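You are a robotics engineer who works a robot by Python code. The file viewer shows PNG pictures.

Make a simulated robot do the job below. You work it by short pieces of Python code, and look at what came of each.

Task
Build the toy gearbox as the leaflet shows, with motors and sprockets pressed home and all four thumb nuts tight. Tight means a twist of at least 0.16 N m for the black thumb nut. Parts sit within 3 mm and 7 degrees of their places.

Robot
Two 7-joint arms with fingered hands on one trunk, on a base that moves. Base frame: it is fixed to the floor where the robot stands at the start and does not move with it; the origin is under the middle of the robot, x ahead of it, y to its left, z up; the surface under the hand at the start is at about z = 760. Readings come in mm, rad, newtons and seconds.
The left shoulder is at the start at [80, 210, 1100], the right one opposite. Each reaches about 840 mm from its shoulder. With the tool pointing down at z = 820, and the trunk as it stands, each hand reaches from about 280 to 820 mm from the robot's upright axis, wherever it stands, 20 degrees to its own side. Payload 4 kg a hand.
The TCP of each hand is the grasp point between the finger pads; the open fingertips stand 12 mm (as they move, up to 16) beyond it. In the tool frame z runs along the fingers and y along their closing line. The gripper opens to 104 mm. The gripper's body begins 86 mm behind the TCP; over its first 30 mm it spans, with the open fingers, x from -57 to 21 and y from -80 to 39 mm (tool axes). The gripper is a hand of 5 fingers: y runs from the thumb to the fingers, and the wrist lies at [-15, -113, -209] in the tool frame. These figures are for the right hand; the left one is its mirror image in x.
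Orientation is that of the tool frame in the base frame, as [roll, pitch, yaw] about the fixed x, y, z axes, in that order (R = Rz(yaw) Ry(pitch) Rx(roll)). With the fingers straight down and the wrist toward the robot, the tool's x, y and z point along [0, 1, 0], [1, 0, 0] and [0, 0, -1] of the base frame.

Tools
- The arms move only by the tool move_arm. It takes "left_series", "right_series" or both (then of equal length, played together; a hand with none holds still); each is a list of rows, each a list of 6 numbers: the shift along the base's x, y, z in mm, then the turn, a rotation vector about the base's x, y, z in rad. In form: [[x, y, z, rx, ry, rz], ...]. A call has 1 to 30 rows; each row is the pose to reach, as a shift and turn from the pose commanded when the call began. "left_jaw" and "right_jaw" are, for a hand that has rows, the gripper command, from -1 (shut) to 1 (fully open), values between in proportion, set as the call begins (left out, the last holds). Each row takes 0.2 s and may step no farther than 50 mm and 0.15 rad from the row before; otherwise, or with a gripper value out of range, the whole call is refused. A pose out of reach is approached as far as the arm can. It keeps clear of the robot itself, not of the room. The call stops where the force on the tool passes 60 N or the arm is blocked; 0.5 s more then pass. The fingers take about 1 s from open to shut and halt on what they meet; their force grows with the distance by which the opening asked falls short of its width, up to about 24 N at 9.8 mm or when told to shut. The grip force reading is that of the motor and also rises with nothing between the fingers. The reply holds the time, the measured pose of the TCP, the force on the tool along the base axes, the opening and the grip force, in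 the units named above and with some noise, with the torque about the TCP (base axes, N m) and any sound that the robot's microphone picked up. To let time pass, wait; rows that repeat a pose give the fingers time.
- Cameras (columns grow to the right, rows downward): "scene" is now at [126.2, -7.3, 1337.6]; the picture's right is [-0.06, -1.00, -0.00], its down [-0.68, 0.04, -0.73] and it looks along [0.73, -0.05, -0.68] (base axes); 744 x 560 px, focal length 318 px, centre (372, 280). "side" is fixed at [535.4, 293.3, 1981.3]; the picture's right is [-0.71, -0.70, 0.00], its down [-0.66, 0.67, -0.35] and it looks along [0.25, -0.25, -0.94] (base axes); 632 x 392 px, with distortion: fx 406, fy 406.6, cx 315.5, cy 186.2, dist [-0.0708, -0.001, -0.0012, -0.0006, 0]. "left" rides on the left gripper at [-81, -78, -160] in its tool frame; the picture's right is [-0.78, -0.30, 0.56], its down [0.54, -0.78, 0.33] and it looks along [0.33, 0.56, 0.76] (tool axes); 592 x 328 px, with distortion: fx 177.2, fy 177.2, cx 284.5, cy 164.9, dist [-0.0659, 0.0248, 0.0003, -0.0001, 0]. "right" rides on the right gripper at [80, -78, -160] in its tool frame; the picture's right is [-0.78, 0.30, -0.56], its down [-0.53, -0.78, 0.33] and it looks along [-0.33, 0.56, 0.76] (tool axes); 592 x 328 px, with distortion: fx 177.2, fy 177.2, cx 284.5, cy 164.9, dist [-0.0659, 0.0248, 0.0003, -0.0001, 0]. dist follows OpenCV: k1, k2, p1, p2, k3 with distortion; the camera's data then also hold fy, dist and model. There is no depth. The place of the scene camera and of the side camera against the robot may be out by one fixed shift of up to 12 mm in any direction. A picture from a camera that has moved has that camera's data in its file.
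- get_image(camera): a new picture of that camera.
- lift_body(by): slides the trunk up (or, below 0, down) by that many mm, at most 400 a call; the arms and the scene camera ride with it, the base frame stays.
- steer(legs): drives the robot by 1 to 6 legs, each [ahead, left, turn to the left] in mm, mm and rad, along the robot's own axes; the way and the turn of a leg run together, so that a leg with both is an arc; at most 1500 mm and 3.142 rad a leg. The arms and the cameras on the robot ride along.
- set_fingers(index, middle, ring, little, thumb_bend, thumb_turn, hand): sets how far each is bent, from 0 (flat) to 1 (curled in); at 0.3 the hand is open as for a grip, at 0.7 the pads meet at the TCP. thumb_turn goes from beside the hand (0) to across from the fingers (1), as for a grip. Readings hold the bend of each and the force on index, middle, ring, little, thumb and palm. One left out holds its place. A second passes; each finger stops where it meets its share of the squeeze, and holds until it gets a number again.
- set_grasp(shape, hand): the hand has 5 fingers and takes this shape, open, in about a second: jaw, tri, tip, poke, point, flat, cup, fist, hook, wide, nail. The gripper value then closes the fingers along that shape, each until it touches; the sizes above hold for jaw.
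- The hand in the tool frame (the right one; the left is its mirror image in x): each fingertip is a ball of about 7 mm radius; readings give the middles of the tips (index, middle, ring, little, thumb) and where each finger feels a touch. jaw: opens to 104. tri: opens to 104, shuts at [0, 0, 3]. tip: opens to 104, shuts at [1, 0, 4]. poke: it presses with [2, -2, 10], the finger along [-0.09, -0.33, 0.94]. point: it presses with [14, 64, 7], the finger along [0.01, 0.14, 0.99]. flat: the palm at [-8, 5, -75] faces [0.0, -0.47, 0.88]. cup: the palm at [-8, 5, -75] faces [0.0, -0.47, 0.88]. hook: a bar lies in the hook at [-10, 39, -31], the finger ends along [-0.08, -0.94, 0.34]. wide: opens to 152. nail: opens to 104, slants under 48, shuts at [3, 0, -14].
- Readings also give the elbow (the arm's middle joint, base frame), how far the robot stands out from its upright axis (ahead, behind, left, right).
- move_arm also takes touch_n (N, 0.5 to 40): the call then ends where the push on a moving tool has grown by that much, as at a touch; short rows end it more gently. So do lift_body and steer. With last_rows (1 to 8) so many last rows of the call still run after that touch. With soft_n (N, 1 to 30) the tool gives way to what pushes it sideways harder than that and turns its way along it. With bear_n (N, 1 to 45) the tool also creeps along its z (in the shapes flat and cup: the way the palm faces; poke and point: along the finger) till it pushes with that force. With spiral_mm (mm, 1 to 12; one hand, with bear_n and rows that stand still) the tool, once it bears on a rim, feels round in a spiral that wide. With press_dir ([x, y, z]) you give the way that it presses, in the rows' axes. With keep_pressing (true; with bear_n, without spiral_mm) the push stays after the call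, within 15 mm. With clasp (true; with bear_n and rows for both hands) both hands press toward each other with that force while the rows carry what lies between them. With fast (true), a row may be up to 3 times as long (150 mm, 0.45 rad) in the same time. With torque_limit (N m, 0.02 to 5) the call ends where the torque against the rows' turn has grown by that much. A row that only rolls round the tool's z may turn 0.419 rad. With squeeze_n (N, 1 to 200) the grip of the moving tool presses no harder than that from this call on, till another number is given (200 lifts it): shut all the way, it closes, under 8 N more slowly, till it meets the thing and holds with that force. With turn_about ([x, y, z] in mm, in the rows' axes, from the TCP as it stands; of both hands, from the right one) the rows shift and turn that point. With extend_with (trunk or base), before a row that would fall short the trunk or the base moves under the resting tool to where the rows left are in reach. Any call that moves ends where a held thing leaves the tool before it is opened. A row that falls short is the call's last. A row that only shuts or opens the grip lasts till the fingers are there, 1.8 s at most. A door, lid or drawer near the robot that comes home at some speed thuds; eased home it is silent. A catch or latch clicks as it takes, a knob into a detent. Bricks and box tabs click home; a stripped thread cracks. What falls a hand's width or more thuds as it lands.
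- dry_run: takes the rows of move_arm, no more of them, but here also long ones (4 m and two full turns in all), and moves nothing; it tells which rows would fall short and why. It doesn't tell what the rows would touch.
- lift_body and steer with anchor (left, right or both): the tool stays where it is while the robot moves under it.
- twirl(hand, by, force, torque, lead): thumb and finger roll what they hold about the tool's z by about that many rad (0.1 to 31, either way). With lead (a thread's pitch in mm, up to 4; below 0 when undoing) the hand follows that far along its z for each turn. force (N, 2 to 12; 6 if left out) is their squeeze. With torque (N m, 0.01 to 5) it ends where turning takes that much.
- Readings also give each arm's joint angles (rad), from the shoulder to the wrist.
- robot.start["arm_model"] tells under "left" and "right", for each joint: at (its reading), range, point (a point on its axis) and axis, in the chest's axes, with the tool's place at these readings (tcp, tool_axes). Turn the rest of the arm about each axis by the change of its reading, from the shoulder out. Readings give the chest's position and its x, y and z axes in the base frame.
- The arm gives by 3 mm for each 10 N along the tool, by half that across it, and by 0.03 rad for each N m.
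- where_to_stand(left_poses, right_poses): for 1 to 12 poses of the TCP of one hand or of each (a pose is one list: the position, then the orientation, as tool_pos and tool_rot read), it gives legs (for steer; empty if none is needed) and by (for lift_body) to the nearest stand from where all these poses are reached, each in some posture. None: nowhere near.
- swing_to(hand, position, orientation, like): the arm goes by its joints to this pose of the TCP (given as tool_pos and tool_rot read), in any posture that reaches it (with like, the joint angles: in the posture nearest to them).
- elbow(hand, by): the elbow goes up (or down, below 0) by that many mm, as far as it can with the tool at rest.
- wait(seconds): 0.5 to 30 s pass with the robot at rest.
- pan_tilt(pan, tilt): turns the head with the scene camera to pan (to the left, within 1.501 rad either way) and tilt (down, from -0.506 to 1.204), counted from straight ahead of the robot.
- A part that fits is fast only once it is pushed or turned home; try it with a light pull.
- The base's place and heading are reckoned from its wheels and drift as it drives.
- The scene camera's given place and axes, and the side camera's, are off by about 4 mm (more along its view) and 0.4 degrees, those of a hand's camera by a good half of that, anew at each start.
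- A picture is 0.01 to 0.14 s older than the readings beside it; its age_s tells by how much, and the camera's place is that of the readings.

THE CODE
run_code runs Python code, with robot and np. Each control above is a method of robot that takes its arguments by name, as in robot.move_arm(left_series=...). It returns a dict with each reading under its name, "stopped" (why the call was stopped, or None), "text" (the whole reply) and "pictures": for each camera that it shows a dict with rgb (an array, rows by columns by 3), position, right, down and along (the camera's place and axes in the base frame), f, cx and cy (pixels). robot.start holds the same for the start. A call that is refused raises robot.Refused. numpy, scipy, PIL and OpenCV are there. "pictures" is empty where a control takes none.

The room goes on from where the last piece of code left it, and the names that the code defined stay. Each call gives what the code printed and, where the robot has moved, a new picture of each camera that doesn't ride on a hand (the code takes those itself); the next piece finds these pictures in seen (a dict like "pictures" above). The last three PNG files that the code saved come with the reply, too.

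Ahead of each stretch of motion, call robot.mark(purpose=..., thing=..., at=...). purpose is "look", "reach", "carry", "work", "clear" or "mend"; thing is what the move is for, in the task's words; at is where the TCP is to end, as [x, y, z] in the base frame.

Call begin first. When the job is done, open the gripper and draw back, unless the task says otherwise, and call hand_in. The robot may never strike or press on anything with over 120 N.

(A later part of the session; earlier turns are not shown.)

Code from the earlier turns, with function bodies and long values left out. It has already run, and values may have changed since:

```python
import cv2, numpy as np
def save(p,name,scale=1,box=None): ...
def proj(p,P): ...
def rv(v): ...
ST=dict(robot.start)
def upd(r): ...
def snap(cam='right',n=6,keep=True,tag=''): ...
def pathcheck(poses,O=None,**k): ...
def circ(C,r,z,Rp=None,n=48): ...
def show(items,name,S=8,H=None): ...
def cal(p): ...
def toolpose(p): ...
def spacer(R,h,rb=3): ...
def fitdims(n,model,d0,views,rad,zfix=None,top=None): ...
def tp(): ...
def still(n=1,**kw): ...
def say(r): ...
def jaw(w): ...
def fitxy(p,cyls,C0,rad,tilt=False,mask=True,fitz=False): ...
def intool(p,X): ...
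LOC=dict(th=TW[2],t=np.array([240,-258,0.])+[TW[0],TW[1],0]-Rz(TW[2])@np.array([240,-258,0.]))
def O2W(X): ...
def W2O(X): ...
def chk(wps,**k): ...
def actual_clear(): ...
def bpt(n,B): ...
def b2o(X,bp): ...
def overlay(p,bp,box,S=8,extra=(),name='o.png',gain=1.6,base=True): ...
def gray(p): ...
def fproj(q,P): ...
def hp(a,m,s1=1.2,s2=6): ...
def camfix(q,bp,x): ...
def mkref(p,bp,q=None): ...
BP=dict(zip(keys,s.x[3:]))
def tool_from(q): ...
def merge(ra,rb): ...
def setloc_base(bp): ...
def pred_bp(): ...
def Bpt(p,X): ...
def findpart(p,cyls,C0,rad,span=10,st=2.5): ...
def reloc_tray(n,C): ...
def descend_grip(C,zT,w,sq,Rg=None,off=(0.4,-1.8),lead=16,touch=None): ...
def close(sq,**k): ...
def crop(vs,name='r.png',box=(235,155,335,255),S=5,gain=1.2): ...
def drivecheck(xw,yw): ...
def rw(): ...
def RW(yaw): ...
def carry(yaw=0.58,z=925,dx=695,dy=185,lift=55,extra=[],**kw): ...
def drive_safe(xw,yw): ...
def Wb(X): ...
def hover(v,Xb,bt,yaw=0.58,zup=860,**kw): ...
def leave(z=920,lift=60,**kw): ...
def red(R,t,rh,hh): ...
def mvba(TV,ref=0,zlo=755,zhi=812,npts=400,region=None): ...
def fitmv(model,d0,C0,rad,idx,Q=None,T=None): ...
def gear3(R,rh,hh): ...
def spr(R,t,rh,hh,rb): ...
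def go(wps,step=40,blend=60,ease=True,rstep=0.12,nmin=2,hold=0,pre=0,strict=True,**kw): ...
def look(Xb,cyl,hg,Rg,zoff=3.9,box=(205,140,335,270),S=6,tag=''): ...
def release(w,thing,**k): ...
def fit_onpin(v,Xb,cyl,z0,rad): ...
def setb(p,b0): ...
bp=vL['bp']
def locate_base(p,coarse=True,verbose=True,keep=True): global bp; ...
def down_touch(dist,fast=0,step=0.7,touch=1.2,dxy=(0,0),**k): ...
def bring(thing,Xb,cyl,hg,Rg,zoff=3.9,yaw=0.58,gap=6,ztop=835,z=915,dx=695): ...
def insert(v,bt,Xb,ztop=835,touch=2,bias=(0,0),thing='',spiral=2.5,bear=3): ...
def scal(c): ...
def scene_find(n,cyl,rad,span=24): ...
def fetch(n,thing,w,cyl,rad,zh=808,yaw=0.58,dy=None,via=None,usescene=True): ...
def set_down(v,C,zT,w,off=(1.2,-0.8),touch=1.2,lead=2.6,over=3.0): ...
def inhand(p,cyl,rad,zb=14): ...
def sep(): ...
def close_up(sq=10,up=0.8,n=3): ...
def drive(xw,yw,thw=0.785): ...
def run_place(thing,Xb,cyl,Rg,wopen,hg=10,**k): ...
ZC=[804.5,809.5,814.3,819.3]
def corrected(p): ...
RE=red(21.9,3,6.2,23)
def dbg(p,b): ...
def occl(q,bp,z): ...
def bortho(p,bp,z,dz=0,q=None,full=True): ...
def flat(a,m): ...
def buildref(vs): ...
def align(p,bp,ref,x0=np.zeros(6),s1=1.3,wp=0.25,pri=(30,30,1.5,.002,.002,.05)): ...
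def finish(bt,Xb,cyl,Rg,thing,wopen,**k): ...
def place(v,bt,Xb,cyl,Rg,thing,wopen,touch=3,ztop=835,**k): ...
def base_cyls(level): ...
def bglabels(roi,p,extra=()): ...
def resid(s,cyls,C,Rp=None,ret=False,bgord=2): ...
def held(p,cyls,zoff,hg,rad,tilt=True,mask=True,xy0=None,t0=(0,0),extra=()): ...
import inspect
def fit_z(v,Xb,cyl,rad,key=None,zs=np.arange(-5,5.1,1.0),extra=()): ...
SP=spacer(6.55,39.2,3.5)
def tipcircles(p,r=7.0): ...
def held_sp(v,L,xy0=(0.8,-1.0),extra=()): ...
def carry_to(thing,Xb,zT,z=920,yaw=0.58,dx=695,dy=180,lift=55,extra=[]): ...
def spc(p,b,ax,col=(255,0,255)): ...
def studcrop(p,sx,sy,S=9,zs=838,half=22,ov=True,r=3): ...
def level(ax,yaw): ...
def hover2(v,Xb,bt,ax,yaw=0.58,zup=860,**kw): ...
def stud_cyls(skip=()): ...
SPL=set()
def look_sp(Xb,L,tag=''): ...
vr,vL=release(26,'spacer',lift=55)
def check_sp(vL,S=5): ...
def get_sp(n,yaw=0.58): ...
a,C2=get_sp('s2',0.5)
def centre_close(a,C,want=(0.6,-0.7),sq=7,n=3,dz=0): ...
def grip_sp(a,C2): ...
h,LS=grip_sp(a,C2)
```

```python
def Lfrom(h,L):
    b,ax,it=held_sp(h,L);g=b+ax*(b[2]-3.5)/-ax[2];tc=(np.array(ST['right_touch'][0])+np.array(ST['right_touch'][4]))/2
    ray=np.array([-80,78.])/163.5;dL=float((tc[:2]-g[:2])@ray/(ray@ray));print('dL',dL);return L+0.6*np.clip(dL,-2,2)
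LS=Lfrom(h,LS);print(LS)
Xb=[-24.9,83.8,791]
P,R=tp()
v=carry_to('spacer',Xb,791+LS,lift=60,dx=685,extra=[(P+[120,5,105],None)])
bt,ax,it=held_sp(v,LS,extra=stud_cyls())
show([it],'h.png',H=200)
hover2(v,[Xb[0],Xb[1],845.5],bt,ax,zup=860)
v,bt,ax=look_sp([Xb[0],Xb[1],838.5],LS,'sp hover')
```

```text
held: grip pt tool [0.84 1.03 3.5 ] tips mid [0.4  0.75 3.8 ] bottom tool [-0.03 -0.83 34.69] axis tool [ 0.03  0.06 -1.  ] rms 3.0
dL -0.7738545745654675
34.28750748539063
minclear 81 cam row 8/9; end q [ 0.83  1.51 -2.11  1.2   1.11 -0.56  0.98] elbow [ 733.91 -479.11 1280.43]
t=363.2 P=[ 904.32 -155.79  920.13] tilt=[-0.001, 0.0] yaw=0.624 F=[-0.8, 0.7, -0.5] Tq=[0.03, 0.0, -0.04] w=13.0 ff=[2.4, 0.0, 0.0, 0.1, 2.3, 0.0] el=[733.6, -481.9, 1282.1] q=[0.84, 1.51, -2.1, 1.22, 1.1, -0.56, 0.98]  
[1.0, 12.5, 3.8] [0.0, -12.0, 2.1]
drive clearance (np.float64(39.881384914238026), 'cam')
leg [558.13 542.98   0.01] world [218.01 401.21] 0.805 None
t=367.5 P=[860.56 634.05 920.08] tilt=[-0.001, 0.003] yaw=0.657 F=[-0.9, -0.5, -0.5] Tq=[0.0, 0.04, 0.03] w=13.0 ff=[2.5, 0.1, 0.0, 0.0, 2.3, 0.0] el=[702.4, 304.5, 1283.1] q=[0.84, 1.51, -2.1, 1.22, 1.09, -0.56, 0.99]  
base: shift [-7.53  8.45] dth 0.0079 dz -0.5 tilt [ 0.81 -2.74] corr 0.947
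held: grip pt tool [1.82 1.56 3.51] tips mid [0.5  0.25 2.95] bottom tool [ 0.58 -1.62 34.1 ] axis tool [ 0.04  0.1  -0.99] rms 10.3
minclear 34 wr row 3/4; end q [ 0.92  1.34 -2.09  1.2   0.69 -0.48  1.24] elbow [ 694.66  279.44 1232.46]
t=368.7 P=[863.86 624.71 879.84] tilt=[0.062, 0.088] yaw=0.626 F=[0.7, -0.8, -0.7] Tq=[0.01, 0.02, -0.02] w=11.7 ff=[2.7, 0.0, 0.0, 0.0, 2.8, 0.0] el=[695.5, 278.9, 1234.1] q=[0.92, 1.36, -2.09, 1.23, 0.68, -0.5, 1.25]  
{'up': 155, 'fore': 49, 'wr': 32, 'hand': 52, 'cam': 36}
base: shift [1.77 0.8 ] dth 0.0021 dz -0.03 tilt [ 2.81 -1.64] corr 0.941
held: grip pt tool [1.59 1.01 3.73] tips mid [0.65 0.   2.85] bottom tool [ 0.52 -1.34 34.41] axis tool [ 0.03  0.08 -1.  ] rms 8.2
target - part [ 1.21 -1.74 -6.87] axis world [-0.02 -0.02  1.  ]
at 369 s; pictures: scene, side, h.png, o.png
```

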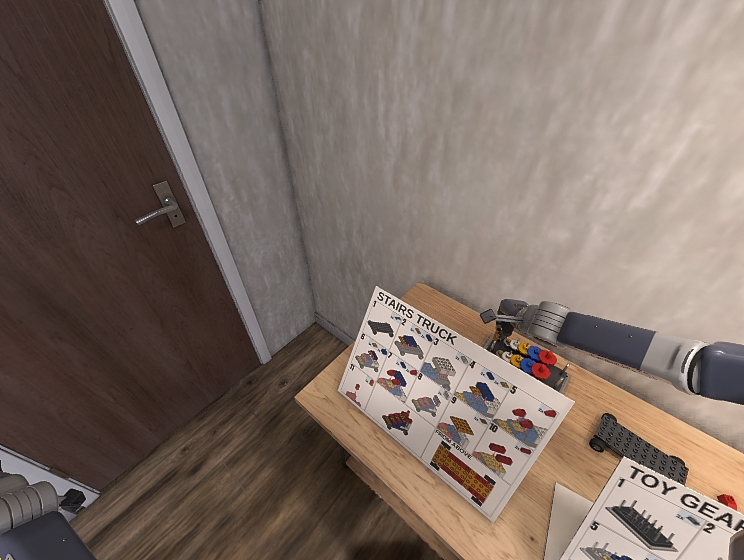

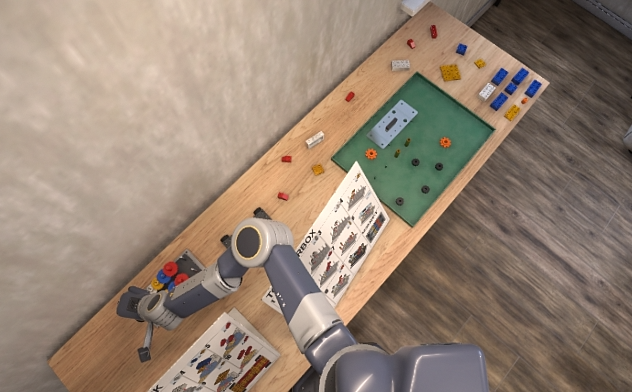

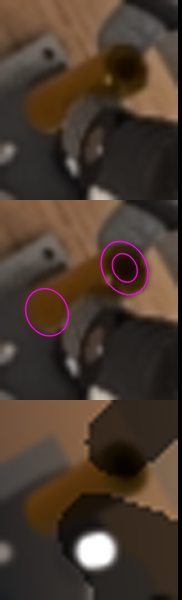

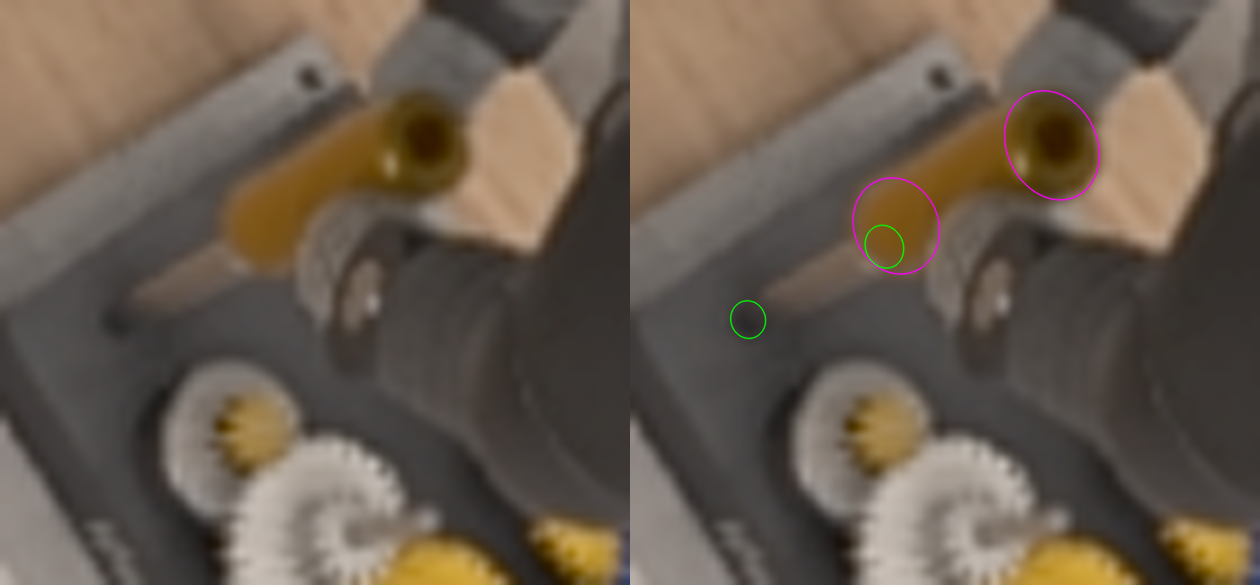

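```python
P,R=tp()
print(chk([(P+[1,-2,-56],R)]))
print(chk([(P+[1,-2,-56],RW(0.58))]))
print(chk([(P+[1,-2,-56],level(ax,0.75))]))
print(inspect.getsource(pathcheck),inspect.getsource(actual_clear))
```

```text
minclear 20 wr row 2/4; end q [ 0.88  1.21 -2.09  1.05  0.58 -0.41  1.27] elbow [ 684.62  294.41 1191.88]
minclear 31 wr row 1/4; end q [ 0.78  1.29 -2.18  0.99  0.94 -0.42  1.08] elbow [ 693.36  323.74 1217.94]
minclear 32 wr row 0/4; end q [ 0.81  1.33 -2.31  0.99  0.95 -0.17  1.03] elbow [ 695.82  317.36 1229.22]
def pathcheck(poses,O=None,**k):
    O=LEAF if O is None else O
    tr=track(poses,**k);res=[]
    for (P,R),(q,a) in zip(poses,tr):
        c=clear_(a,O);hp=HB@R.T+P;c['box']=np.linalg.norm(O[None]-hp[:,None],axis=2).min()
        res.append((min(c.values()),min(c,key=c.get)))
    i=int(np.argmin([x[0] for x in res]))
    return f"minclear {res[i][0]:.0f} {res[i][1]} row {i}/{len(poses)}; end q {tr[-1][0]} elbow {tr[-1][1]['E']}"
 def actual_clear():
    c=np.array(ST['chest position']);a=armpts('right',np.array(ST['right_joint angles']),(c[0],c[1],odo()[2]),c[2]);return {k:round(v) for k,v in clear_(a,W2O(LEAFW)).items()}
at 369 s; pictures: none, as the robot has not moved
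```

```python
from scipy.spatial.transform import Rotation as Rot
def insert_sp(v,bt,ax,Xb,yaw=0.58,ztop=838.5,touch=2.5):
    P,R=toolpose(v);Cb=P+R@bt;T=Bpt(v,[Xb[0],Xb[1],ztop]);d=T-Cb;L=ztop-Xb[2]
    g=bt+ax*(bt[2]-3.5)/-ax[2];G0=P+R@g+d;w=Rot.from_matrix(RW(yaw)@R.T).as_rotvec();dg=np.r_[T[:2]-G0[:2],0]
    robot.mark(purpose='carry',thing='spacer',at=list(P+d-[0,0,L]))
    deps=[-d[2]*-0.7,min(d[2]*0.55,-3),-1.6,-0.4,0.8,2.2,4,7,11,15.5,20,24.5,29,33.5,38,41.5,44,45.5,47,48.3,49.5,50.7]
    deps[0]=d[2]*0.8
    rows=[]
    for dep in deps:
        s=float(np.clip((dep-7)/28,0,1));s2=float(np.clip((dep-2)/15,0,1));Rn=rv(w*s)@R;Pn=G0+dg*s2-[0,0,dep]-Rn@g;rows.append(list(map(float,np.r_[Pn-P,w*s])))
    r=say(robot.move_arm(right_series=rows,touch_n=touch));P1,R1=tp();depth=G0[2]-(P1+R1@g)[2];print('depth below tip',round(depth,1),'of',L)
    v2=snap(n=8,tag='sp in');locate_base(v2,False);X=Bpt(v2,Xb)
    ex=[(circ(X,6.55,z),(255,0,255)) for z in (0,39.2)]+[(circ(X,3,47.5),(0,255,0))]
    save(np.hstack([overlay(v2,bp,(235,180,305,245),8,e_,name=None,gain=1.5,base=False) for e_ in ([],ex)]),'o.png')
    return depth-L
e=insert_sp(v,bt,ax,Xb);print(actual_clear())
```

```text
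t=373.3 P=[866.93 623.39 822.88] tilt=[-0.002, 0.006] yaw=0.628 F=[0.9, -0.6, -0.1] Tq=[-0.03, -0.06, 0.02] w=11.0 ff=[2.8, 0.0, 0.0, 0.1, 2.4, 0.1] el=[694.3, 319.3, 1217.9] q=[0.79, 1.3, -2.18, 1.0, 0.92, -0.43, 1.1]  
depth below tip 50.3 of 47.5
base: shift [0.02 0.03] dth -0.001 dz -0.23 tilt [ 3.87 -0.07] corr 0.936
{'up': 140, 'fore': 42, 'wr': 33, 'hand': 53, 'cam': 58}
at 373 s; pictures: scene, side, o.png
```

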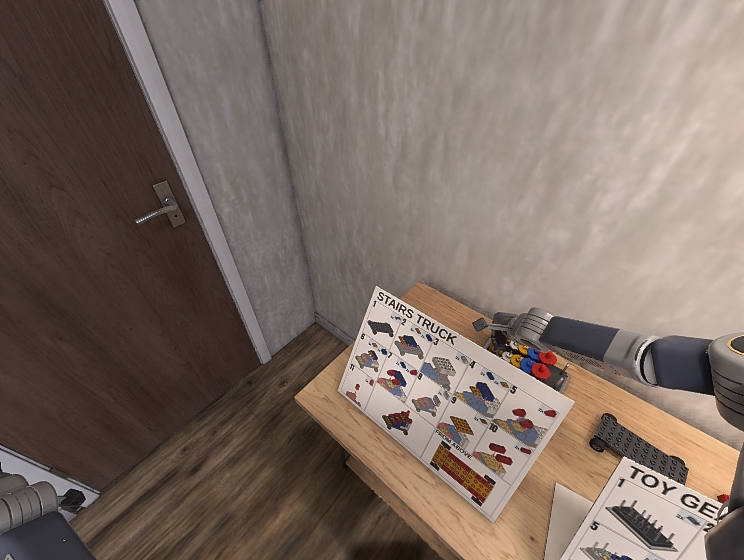

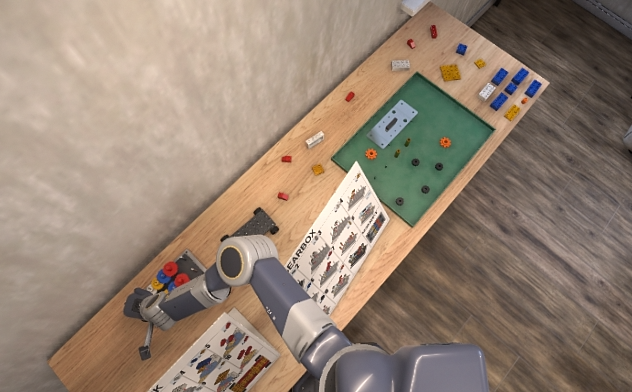

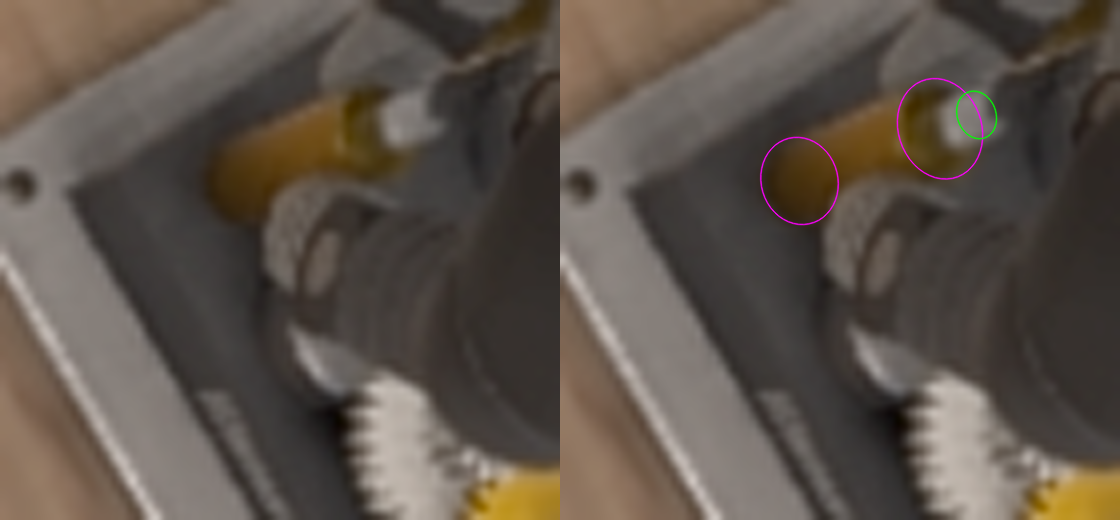

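```python
vr,vL=release(22,'spacer',lift=55);SPL.add((-1,1))
check_sp(vL,4);import shutil;shutil.copy('o.png','h.png')
a,C2=get_sp('s3',0.55)
```

```text
t=374.6 P=[866.64 623.55 822.93] tilt=[-0.002, 0.006] yaw=0.628 F=[0.2, -0.5, 0.5] Tq=[0.03, -0.02, -0.03] w=21.8 ff=[0.0, 0.0, 0.0, 0.0, 0.0, 0.0] el=[694.3, 319.3, 1217.9] q=[0.78, 1.3, -2.18, 1.0, 0.92, -0.43, 1.1]  
t=376.1 P=[878.68 621.19 918.49] tilt=[-0.007, 0.001] yaw=0.633 F=[0.3, -0.2, -0.5] Tq=[0.03, -0.01, -0.02] w=21.9 ff=[0.1, 0.0, 0.0, 0.0, 0.1, 0.1] el=[704.6, 303.0, 1292.5] q=[0.85, 1.52, -2.14, 1.17, 1.17, -0.52, 0.94]  
{'up': 209, 'fore': 106, 'wr': 89, 'hand': 107, 'cam': 78}
base: shift [-0.8   0.18] dth -0.0028 dz -0.05 tilt [ 1.15 -2.03] corr 0.959
drive clearance (np.float64(55.49028264105266), 'cam')
leg [-570.46 -571.39    0.  ] world [ 230.22 -429.26] 0.791 None
t=381.1 P=[ 924.99 -201.42  919.43] tilt=[-0.002, -0.009] yaw=0.625 F=[-0.1, -0.9, -0.1] Tq=[0.0, -0.04, 0.0] w=21.9 ff=[0.0, 0.0, 0.0, 0.0, 0.0, 0.1] el=[746.6, -519.3, 1289.2] q=[0.85, 1.52, -2.14, 1.17, 1.16, -0.53, 0.95]  
scene: shift [0.94 0.07] 7.1
minclear 129 cam row 1/8; end q [ 1.06  1.19 -2.26  1.7   0.23 -0.9   1.65] elbow [ 720.3  -576.32 1195.89]
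t=383.1 P=[ 739.46 -251.18  835.21] tilt=[0.002, 0.002] yaw=0.598 F=[0.6, -0.2, -0.8] Tq=[-0.02, 0.02, 0.0] w=21.9 ff=[0.0, 0.0, 0.1, 0.1, 0.0, 0.1] el=[719.9, -580.1, 1198.9] q=[1.07, 1.19, -2.26, 1.7, 0.22, -0.9, 1.65]  
hand: [ 740.2  -251.21  763.7 ] vs expected [ 3.03 -0.81] 4.5
t=384.5 P=[ 740.36 -249.75  796.44] tilt=[0.0, 0.0] yaw=0.600 F=[-0.1, 0.5, 0.1] Tq=[-0.02, 0.0, 0.0] w=21.9 ff=[0.0, 0.0, 0.0, 0.0, 0.0, 0.0] el=[713.3, -571.3, 1171.3] q=[1.05, 1.11, -2.29, 1.59, 0.15, -0.84, 1.68]  
[-0.5, 17.5, 4.2] [-0.8, -18.7, 3.2] part in tool [-1.12 -0.98 32.73]
in tool [-0.99 -0.03 32.73] 3.304308677369868
at 384 s; pictures: scene, side, h.png, o.png
```

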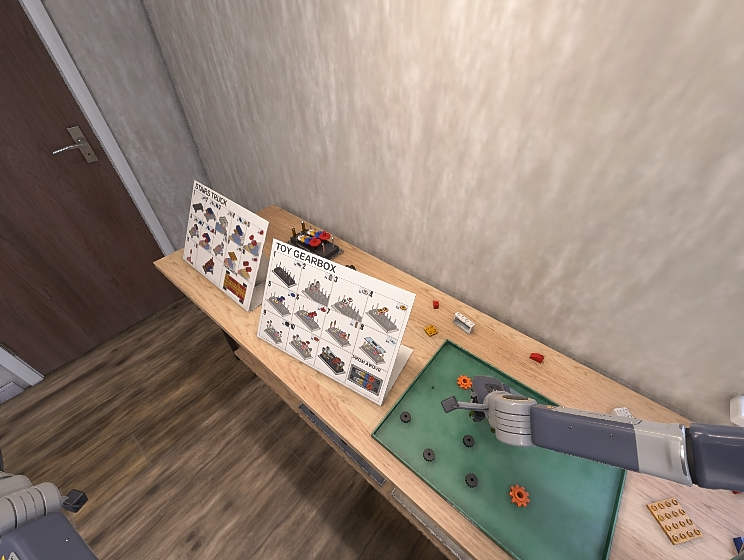

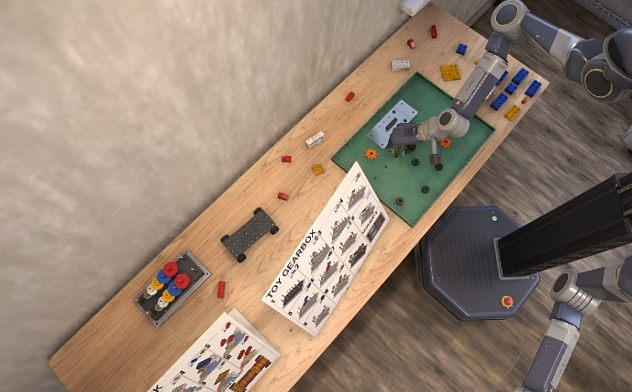

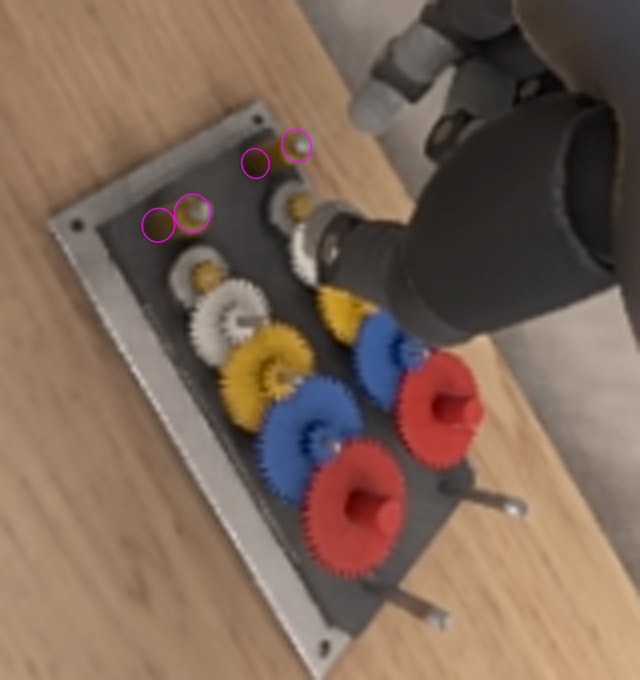

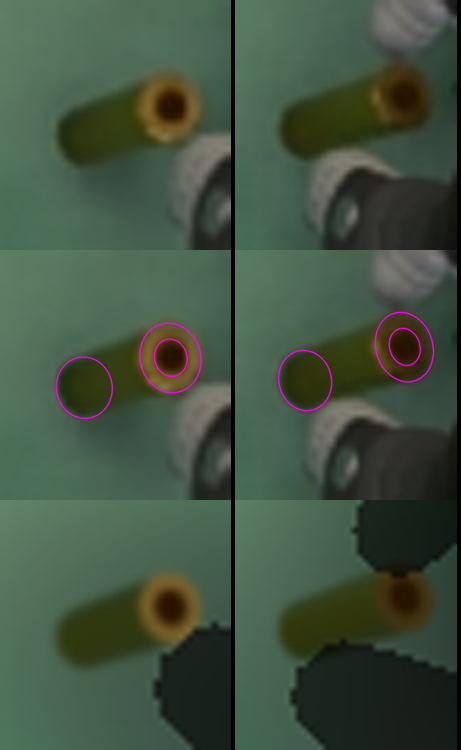

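```python
h,LS=grip_sp(a,C2);LS=Lfrom(h,LS);print(LS)
assert min(ST['right_finger forces'][0],ST['right_finger forces'][4])>1.5
Xb=[24.9,-83.8,791]
P,R=tp()
v=carry_to('spacer',Xb,791+LS,lift=60,dx=700,extra=[(P+[120,10,105],None)])
bt,ax,it=held_sp(v,LS,extra=stud_cyls())
show([it],'h.png',H=200)
hover2(v,[Xb[0],Xb[1],845.5],bt,ax,zup=860)
v,bt,ax=look_sp([Xb[0],Xb[1],838.5],LS,'sp hover')
```

```text
shift [ 1.45 -0.93  0.  ]
t=385.5 P=[ 740.79 -251.2   795.57] tilt=[-0.0, 0.001] yaw=0.600 F=[0.6, 1.4, -0.2] Tq=[-0.01, -0.02, -0.01] w=9.7 ff=[4.8, 0.1, 0.1, 0.0, 4.8, 0.0] el=[710.7, -573.1, 1171.1] q=[1.06, 1.11, -2.29, 1.59, 0.15, -0.84, 1.68]  
[1.4, 9.7, 4.7] [-0.3, -13.9, 3.0] sep 23.6 [[0.8, 4.6, 3.8], None, None, None, [-0.3, -7.6, 3.2]]
bottom in tool [ 0.89 -1.56 31.88] axis [-0.01  0.01 -1.  ] 2.833368749114809 moved [-1.91 -0.75  0.  ]
held: grip pt tool [ 0.65 -1.23  3.5 ] tips mid [ 0.55 -2.1   3.85] bottom tool [ 0.91 -1.62 31.87] axis tool [-0.01  0.01 -1.  ] rms 3.8
dL 0.14616991568464066
31.964194168432023
minclear 137 cam row 8/9; end q [ 0.82  1.56 -2.23  1.14  1.24 -0.46  0.95] elbow [ 746.42 -507.48 1302.93]
t=388.2 P=[ 929.53 -203.22  922.12] tilt=[-0.001, 0.002] yaw=0.628 F=[0.0, 0.6, 0.1] Tq=[-0.03, -0.02, 0.02] w=7.8 ff=[6.3, 0.0, 0.0, 0.1, 6.2, 0.0] el=[747.1, -522.6, 1288.8] q=[0.86, 1.51, -2.13, 1.16, 1.16, -0.52, 0.93]  
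[2.2, 10.0, 4.3] [0.6, -12.6, 2.8]
drive clearance (np.float64(54.31210370601863), 'cam')
leg [484.78 463.05   0.  ] world [234.11 237.41] 0.801 None
t=392.4 P=[904.14 465.34 920.84] tilt=[0.001, 0.005] yaw=0.636 F=[-0.4, 0.5, 0.0] Tq=[0.03, 0.02, -0.01] w=7.8 ff=[6.2, 0.1, 0.0, 0.0, 6.1, 0.0] el=[723.6, 146.6, 1286.4] q=[0.86, 1.51, -2.13, 1.16, 1.15, -0.52, 0.93]  
base: shift [-1.5   6.28] dth 0.0096 dz -0.33 tilt [ 1.83 -1.09] corr 0.97
held: grip pt tool [ 1.42 -1.53  3.5 ] tips mid [ 1.4  -1.3   3.55] bottom tool [ 2.17 -3.05 31.91] axis tool [-0.03  0.05 -1.  ] rms 8.9
minclear 88 cam row 0/4; end q [ 0.78  1.38 -2.16  0.94  1.09 -0.41  0.91] elbow [ 720.66  166.81 1249.4 ]
t=393.7 P=[931.37 466.8  877.84] tilt=[0.06, 0.007] yaw=0.637 F=[0.3, -0.4, -0.3] Tq=[-0.01, -0.03, 0.0] w=7.8 ff=[6.3, 0.1, 0.1, 0.1, 6.2, 0.0] el=[722.3, 159.7, 1250.2] q=[0.8, 1.38, -2.14, 0.97, 1.05, -0.43, 0.93]  
{'up': 169, 'fore': 117, 'wr': 101, 'hand': 121, 'cam': 91}
base: shift [ 0.03 -0.25] dth -0.0003 dz 0.5 tilt [ 0.14 -0.28] corr 0.972
held: grip pt tool [ 1.21 -1.1   3.48] tips mid [ 1.4  -1.3   3.55] bottom tool [ 0.77 -1.98 31.93] axis tool [ 0.02  0.03 -1.  ] rms 9.5
target - part [-0.96  1.56 -6.84] axis world [-0.04  0.02  1.  ]
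at 394 s; pictures: scene, side, h.png, o.png
```

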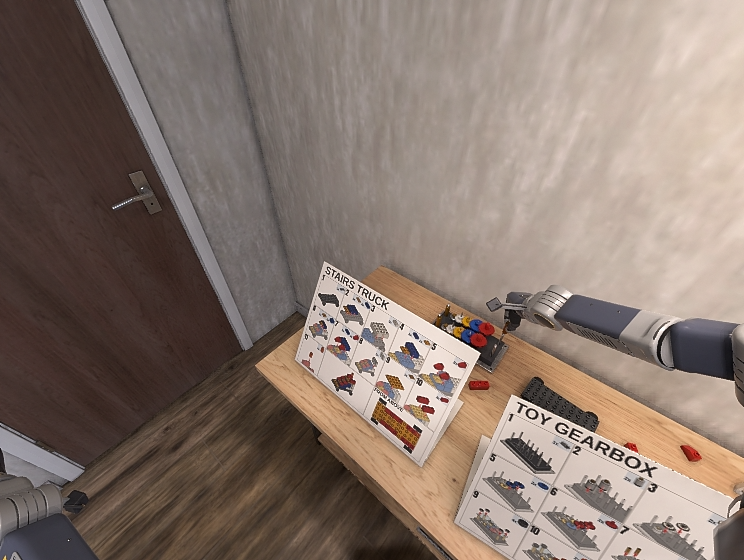

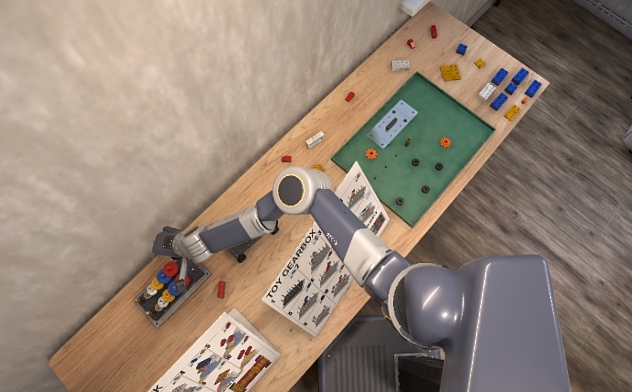

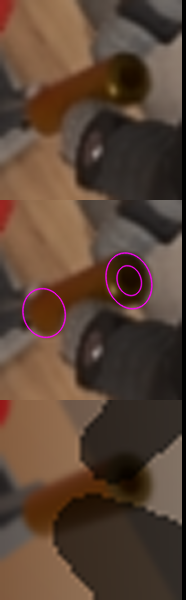

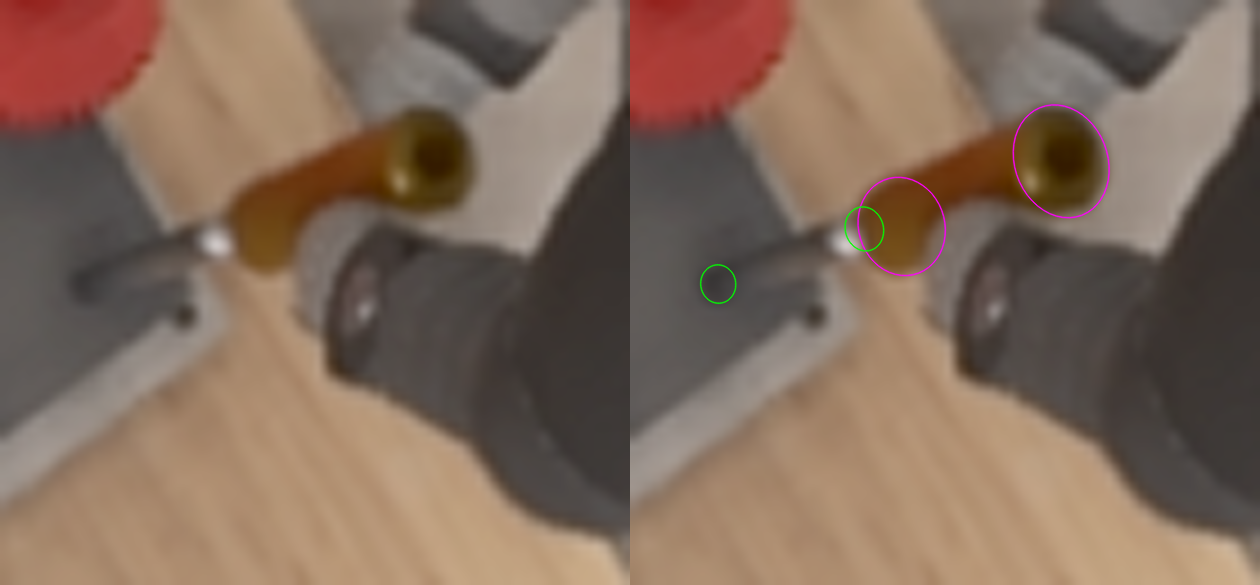

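```python
e=insert_sp(v,bt,ax,Xb);print(actual_clear())
```

```text
t=397.1 P=[932.58 467.23 843.63] tilt=[0.008, 0.006] yaw=0.636 F=[0.8, -0.8, -1.3] Tq=[0.01, 0.03, 0.03] w=7.9 ff=[5.8, 0.1, 0.1, 0.0, 6.2, 0.0] el=[716.5, 179.0, 1224.3] q=[0.74, 1.29, -2.14, 0.81, 1.26, -0.38, 0.71] STOP:stopped in row 15 (right hand): the force on the tool changed by as much as was asked; the commanded pose now lies on the row's line, as far along as the tool got stopped in row 15 (right hand): the force on the tool changed by as much as was asked; the commanded pose now lies on the row's line, as far along as the tool got
depth below tip 27.3 of 47.5
base: shift [ 0.29 -1.4 ] dth -0.0008 dz 1.25 tilt [0.7  1.65] corr 0.972
{'up': 144, 'fore': 102, 'wr': 102, 'hand': 122, 'cam': 101}
at 397 s; pictures: scene, side, o.png
```

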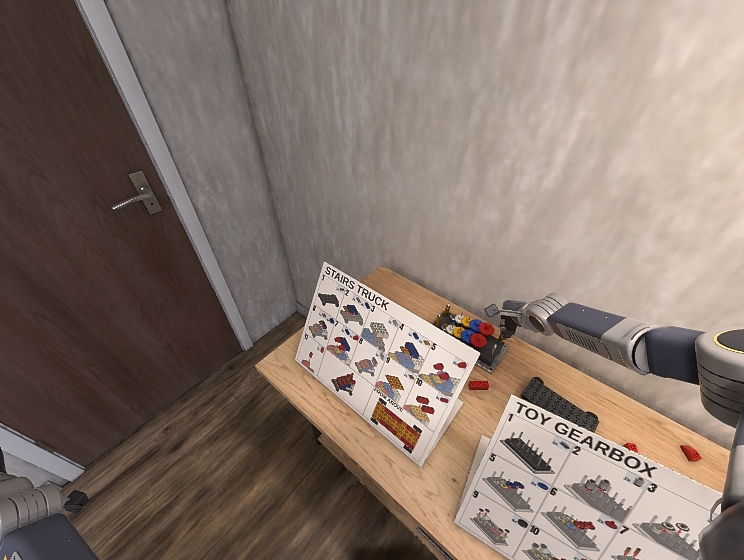

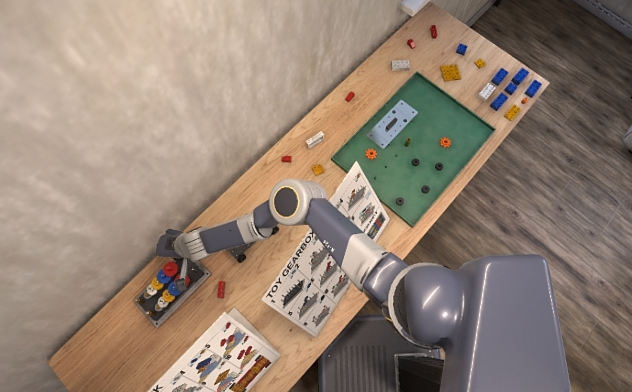

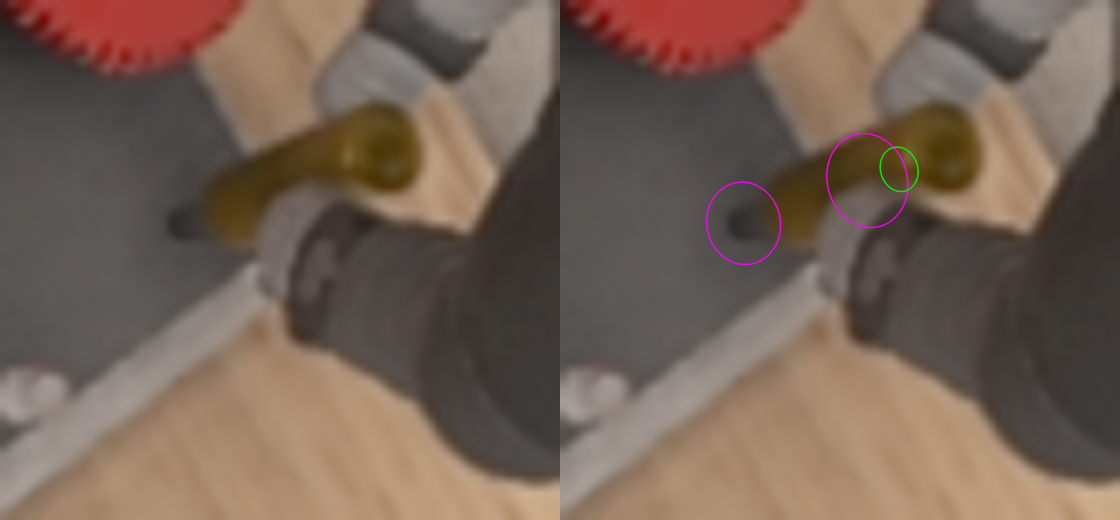

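```python
P,R=tp();robot.mark(purpose='carry',thing='spacer',at=list(P-[0,0,21]))
rows=[[0,0,-z,0,0,0] for z in (3,7,11,15,18,20,21.5,23)]
say(robot.move_arm(right_series=rows,touch_n=4.5))
v2=snap(n=8,tag='sp in');locate_base(v2,False);X=Bpt(v2,Xb)
ex=[(circ(X,6.55,z),(255,0,255)) for z in (0,39.2)]+[(circ(X,3,47.5),(0,255,0))]
save(np.hstack([overlay(v2,bp,(235,180,305,245),8,e_,name=None,gain=1.5,base=False) for e_ in ([],ex)]),'o.png')
```

```text
t=398.9 P=[933.17 467.02 821.31] tilt=[0.008, 0.005] yaw=0.637 F=[-0.5, -1.6, 1.1] Tq=[-0.03, -0.02, -0.01] w=7.9 ff=[5.9, 0.0, 0.0, 0.1, 6.9, 0.1] el=[710.0, 184.2, 1205.2] q=[0.72, 1.23, -2.12, 0.72, 1.28, -0.35, 0.65]  
base: shift [ 0.33 -0.09] dth 0.0006 dz 0.28 tilt [-1.5   2.47] corr 0.966
at 399 s; pictures: scene, side, o.png
```

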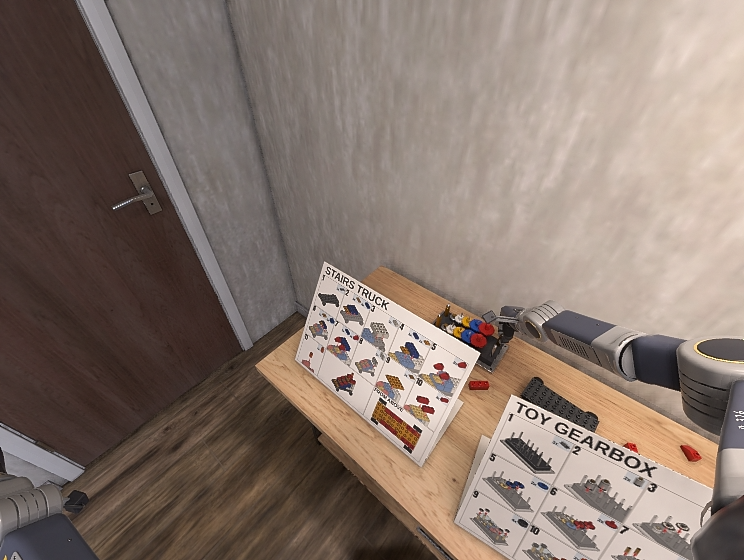

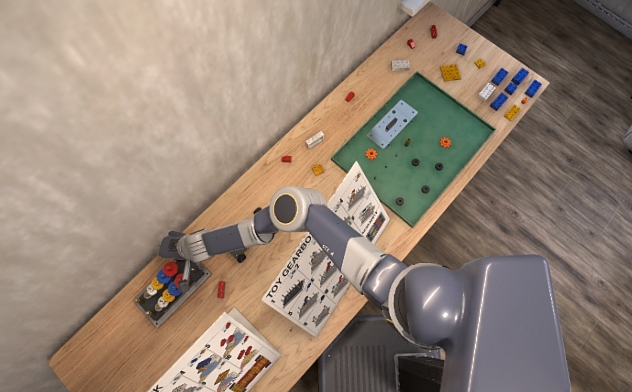

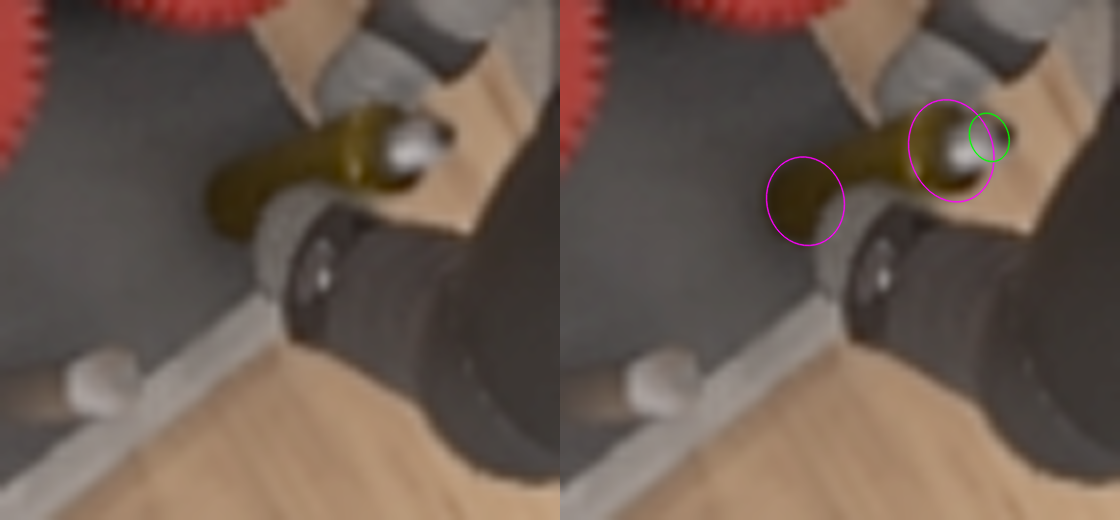

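```python
vr,vL=release(22,'spacer',lift=55);SPL.add((1,-1))
check_sp(vL,4);shutil.copy('o.png','h.png')
v,C,it=fetch('s4','spacer',22,SP,24,zh=834,yaw=0.58)
vS4=v;cS4=snap('scene',n=8,tag='tray s4')
a=descend_grip(C,797.5,22,10,off=(0.4,-0.7),lead=22)
C2,_,e,it2=fitxy(a,SP,C,24);print('in tool',intool(a,C2),e)
show([it,it2],'o.png',H=200)
```

```text
t=400.4 P=[933.19 469.43 820.18] tilt=[0.006, 0.004] yaw=0.635 F=[0.5, -0.4, 0.5] Tq=[-0.01, 0.01, -0.03] w=20.8 ff=[0.1, 0.0, 0.1, 0.0, 0.1, 0.0] el=[709.7, 185.1, 1206.6] q=[0.72, 1.23, -2.12, 0.72, 1.28, -0.35, 0.65]  
t=402.1 P=[902.53 466.   920.47] tilt=[0.002, -0.0] yaw=0.635 F=[-0.9, 0.3, 0.2] Tq=[0.02, 0.03, -0.01] w=20.8 ff=[0.0, 0.0, 0.1, 0.0, 0.0, 0.1] el=[722.3, 143.9, 1282.1] q=[0.86, 1.5, -2.12, 1.16, 1.13, -0.53, 0.93]  
{'up': 203, 'fore': 125, 'wr': 108, 'hand': 122, 'cam': 84}
base: shift [-0.92  0.83] dth -0.0006 dz 1.41 tilt [1.07 0.01] corr 0.968
drive clearance (np.float64(56.59644506468615), 'cam')
leg [-499.96 -495.62    0.  ] world [ 221.   -464.29] 0.798 None
t=406.4 P=[ 931.24 -230.83  918.63] tilt=[0.002, 0.001] yaw=0.640 F=[-0.1, -0.1, -0.4] Tq=[-0.02, 0.03, 0.0] w=20.8 ff=[0.1, 0.1, 0.1, 0.0, 0.0, 0.0] el=[750.2, -552.6, 1282.1] q=[0.86, 1.5, -2.12, 1.16, 1.14, -0.53, 0.93]  
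scene: shift [0.76 4.21] 7.5
minclear 168 cam row 0/8; end q [ 1.15  1.17 -2.26  1.7   0.22 -0.84  1.56] elbow [ 717.95 -632.41 1193.1 ]
t=408.6 P=[ 747.06 -296.2   834.45] tilt=[-0.001, -0.001] yaw=0.641 F=[0.4, -0.5, 0.0] Tq=[0.01, 0.0, 0.0] w=20.8 ff=[0.0, 0.0, 0.0, 0.0, 0.0, 0.0] el=[716.1, -631.2, 1192.7] q=[1.16, 1.18, -2.26, 1.71, 0.21, -0.85, 1.56]  
hand: [ 751.01 -298.07  763.7 ] vs expected [ 1.44 -0.69] 4.3
t=410.0 P=[ 752.79 -298.07  798.24] tilt=[-0.001, -0.003] yaw=0.632 F=[-0.9, -0.4, 0.4] Tq=[0.01, 0.02, -0.01] w=20.8 ff=[0.0, 0.0, 0.0, 0.0, 0.0, 0.1] el=[710.9, -629.7, 1168.0] q=[1.15, 1.1, -2.28, 1.59, 0.14, -0.79, 1.59]  
[-0.2, 19.4, 5.1] [1.1, -19.2, 3.3] part in tool [ 1.11 -1.35 34.53]
in tool [-0.37 -0.54 34.53] 3.988401376284953
at 410 s; pictures: scene, side, h.png, o.png
```

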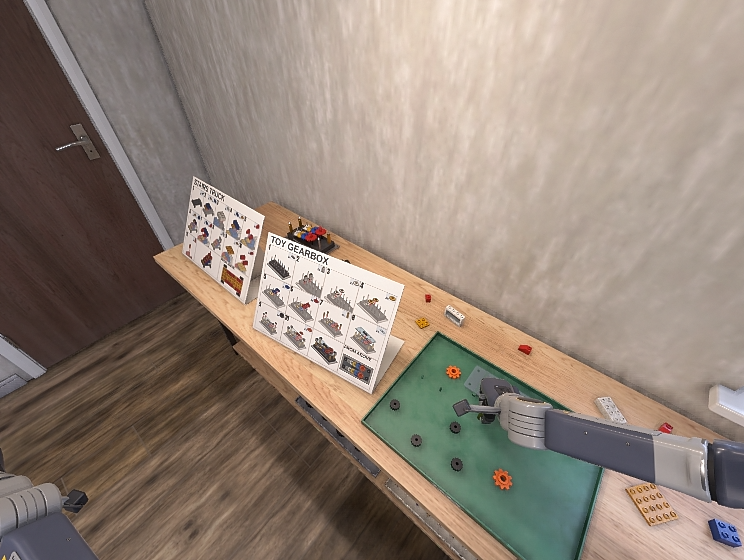

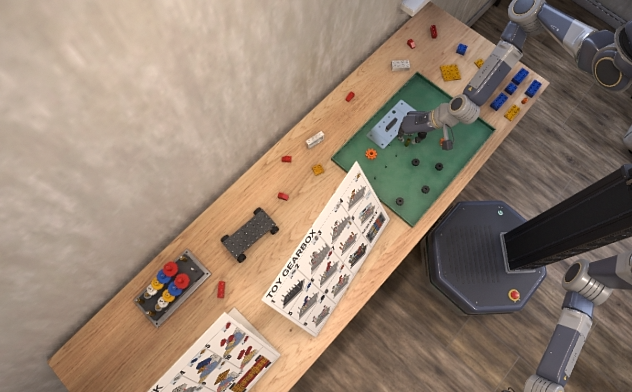

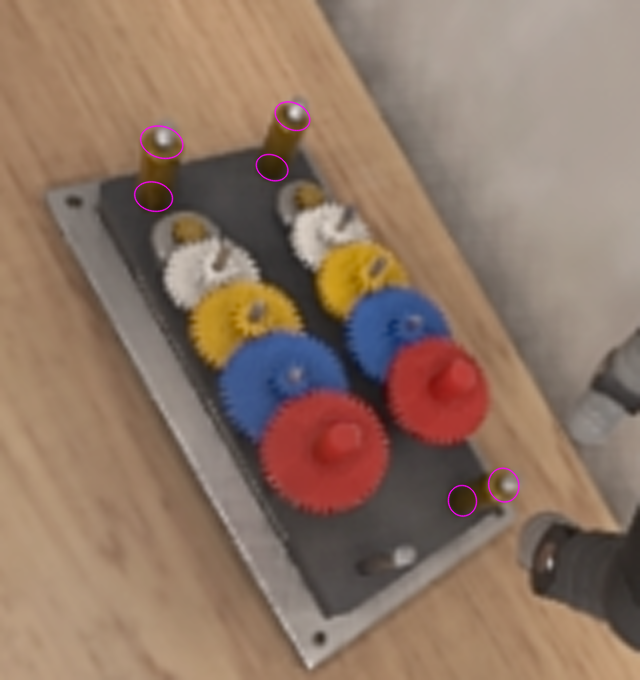

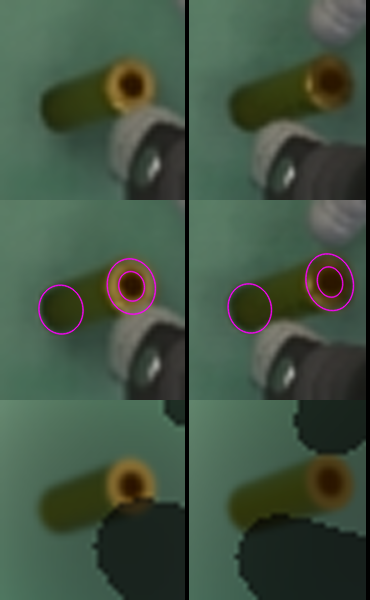

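```python
h,LS=grip_sp(a,C2);LS=Lfrom(h,LS);print(LS)
assert min(ST['right_finger forces'][0],ST['right_finger forces'][4])>1.5
Xb=[-24.9,-83.8,791]
P,R=tp()
T=Wb(Xb);robot.mark(purpose='carry',thing='spacer',at=list(W2O([T[0],T[1],791+LS])))
carry(z=920,pre=2,dx=690,lift=60,extra=[(P+[110,10,105],None)])
vC1=snap(n=12,tag='cover from carry');cC1=snap('scene',n=12,tag='cover');LOC1={k:np.copy(x) for k,x in LOC.items()}
drive_safe(245,T[1]-180)
v=snap(n=10,tag='base sp4');locate_base(v)
bt,ax,it=held_sp(v,LS,extra=stud_cyls())
save(vC1['rgb'],'h.png',2)
hover2(v,[Xb[0],Xb[1],845.5],bt,ax,zup=860)
v,bt,ax=look_sp([Xb[0],Xb[1],838.5],LS,'sp hover')
```

```text
shift [ 0.71 -0.69  0.  ]
t=411.7 P=[ 753.56 -298.47  798.18] tilt=[-0.001, -0.002] yaw=0.630 F=[-0.3, 0.7, 0.0] Tq=[-0.04, -0.01, 0.01] w=5.1 ff=[6.9, 0.0, 0.0, 0.0, 6.8, 0.0] el=[710.4, -627.1, 1169.8] q=[1.15, 1.1, -2.28, 1.6, 0.14, -0.79, 1.59]  
[0.7, 10.0, 5.2] [-0.4, -12.6, 2.8] sep 22.6 [[1.2, 4.4, 5.2], None, None, None, [0.0, -7.9, 3.5]]
bottom in tool [ 0.3 -1.1 34.5] axis [-0.01  0.   -1.  ] 3.036479063052707 moved [-0.1  -0.15  0.  ]
held: grip pt tool [ 0.03 -1.04  3.5 ] tips mid [ 0.15 -1.3   4.  ] bottom tool [ 0.28 -1.14 34.5 ] axis tool [-0.01  0.   -1.  ] rms 3.6
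dL -1.3221218698939614
33.70407094881146
minclear 168 cam row 8/9; end q [ 0.85  1.54 -2.2   1.2   1.13 -0.49  1.02] elbow [ 752.7  -547.63 1299.31]
t=414.3 P=[ 920.95 -234.93  920.93] tilt=[0.001, 0.002] yaw=0.644 F=[0.6, -0.3, -0.9] Tq=[0.01, 0.0, -0.03] w=5.5 ff=[7.2, 0.1, 0.0, 0.0, 7.2, 0.1] el=[750.5, -559.9, 1289.9] q=[0.88, 1.51, -2.14, 1.21, 1.09, -0.52, 0.99]  
drive clearance (np.float64(43.10341616682575), 'cam')
leg [520.73 480.5    0.  ] world [249.11 241.52] 0.804 None
t=418.6 P=[905.13 476.66 919.36] tilt=[0.003, 0.002] yaw=0.648 F=[0.1, -0.5, -0.5] Tq=[0.0, -0.05, 0.02] w=4.4 ff=[6.6, 0.0, 0.0, 0.0, 6.5, 0.0] el=[740.1, 153.8, 1288.0] q=[0.87, 1.51, -2.14, 1.21, 1.09, -0.52, 1.0]  
base: shift [-1.33 11.81] dth 0.0082 dz -0.11 tilt [-0.4  -1.49] corr 0.964
held: grip pt tool [ 1.29 -1.47  3.5 ] tips mid [ 0.55 -1.05  3.9 ] bottom tool [ 1.31 -2.49 33.69] axis tool [-0.    0.03 -1.  ] rms 8.5
minclear 49 cam row 3/4; end q [ 0.88  1.38 -2.14  1.21  0.79 -0.52  1.21] elbow [ 735.16  152.95 1253.26]
t=419.8 P=[884.22 478.51 879.41] tilt=[0.025, 0.024] yaw=0.649 F=[-0.1, 1.0, -0.2] Tq=[-0.02, -0.04, -0.02] w=4.4 ff=[6.6, 0.1, 0.0, 0.1, 6.7, 0.0] el=[735.6, 152.0, 1252.2] q=[0.89, 1.38, -2.14, 1.22, 0.78, -0.52, 1.21]  
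{'up': 176, 'fore': 87, 'wr': 70, 'hand': 88, 'cam': 47}
base: shift [0.88 0.84] dth 0.001 dz -1.09 tilt [ 0.1  -1.82] corr 0.968
held: grip pt tool [ 1.43 -1.22  3.5 ] tips mid [ 0.55 -1.05  3.9 ] bottom tool [ 0.6  -1.91 33.68] axis tool [ 0.03  0.02 -1.  ] rms 7.4
target - part [-0.4   0.73 -8.31] axis world [-0.02  0.01  1.  ]
at 420 s; pictures: scene, side, h.png, o.png
```

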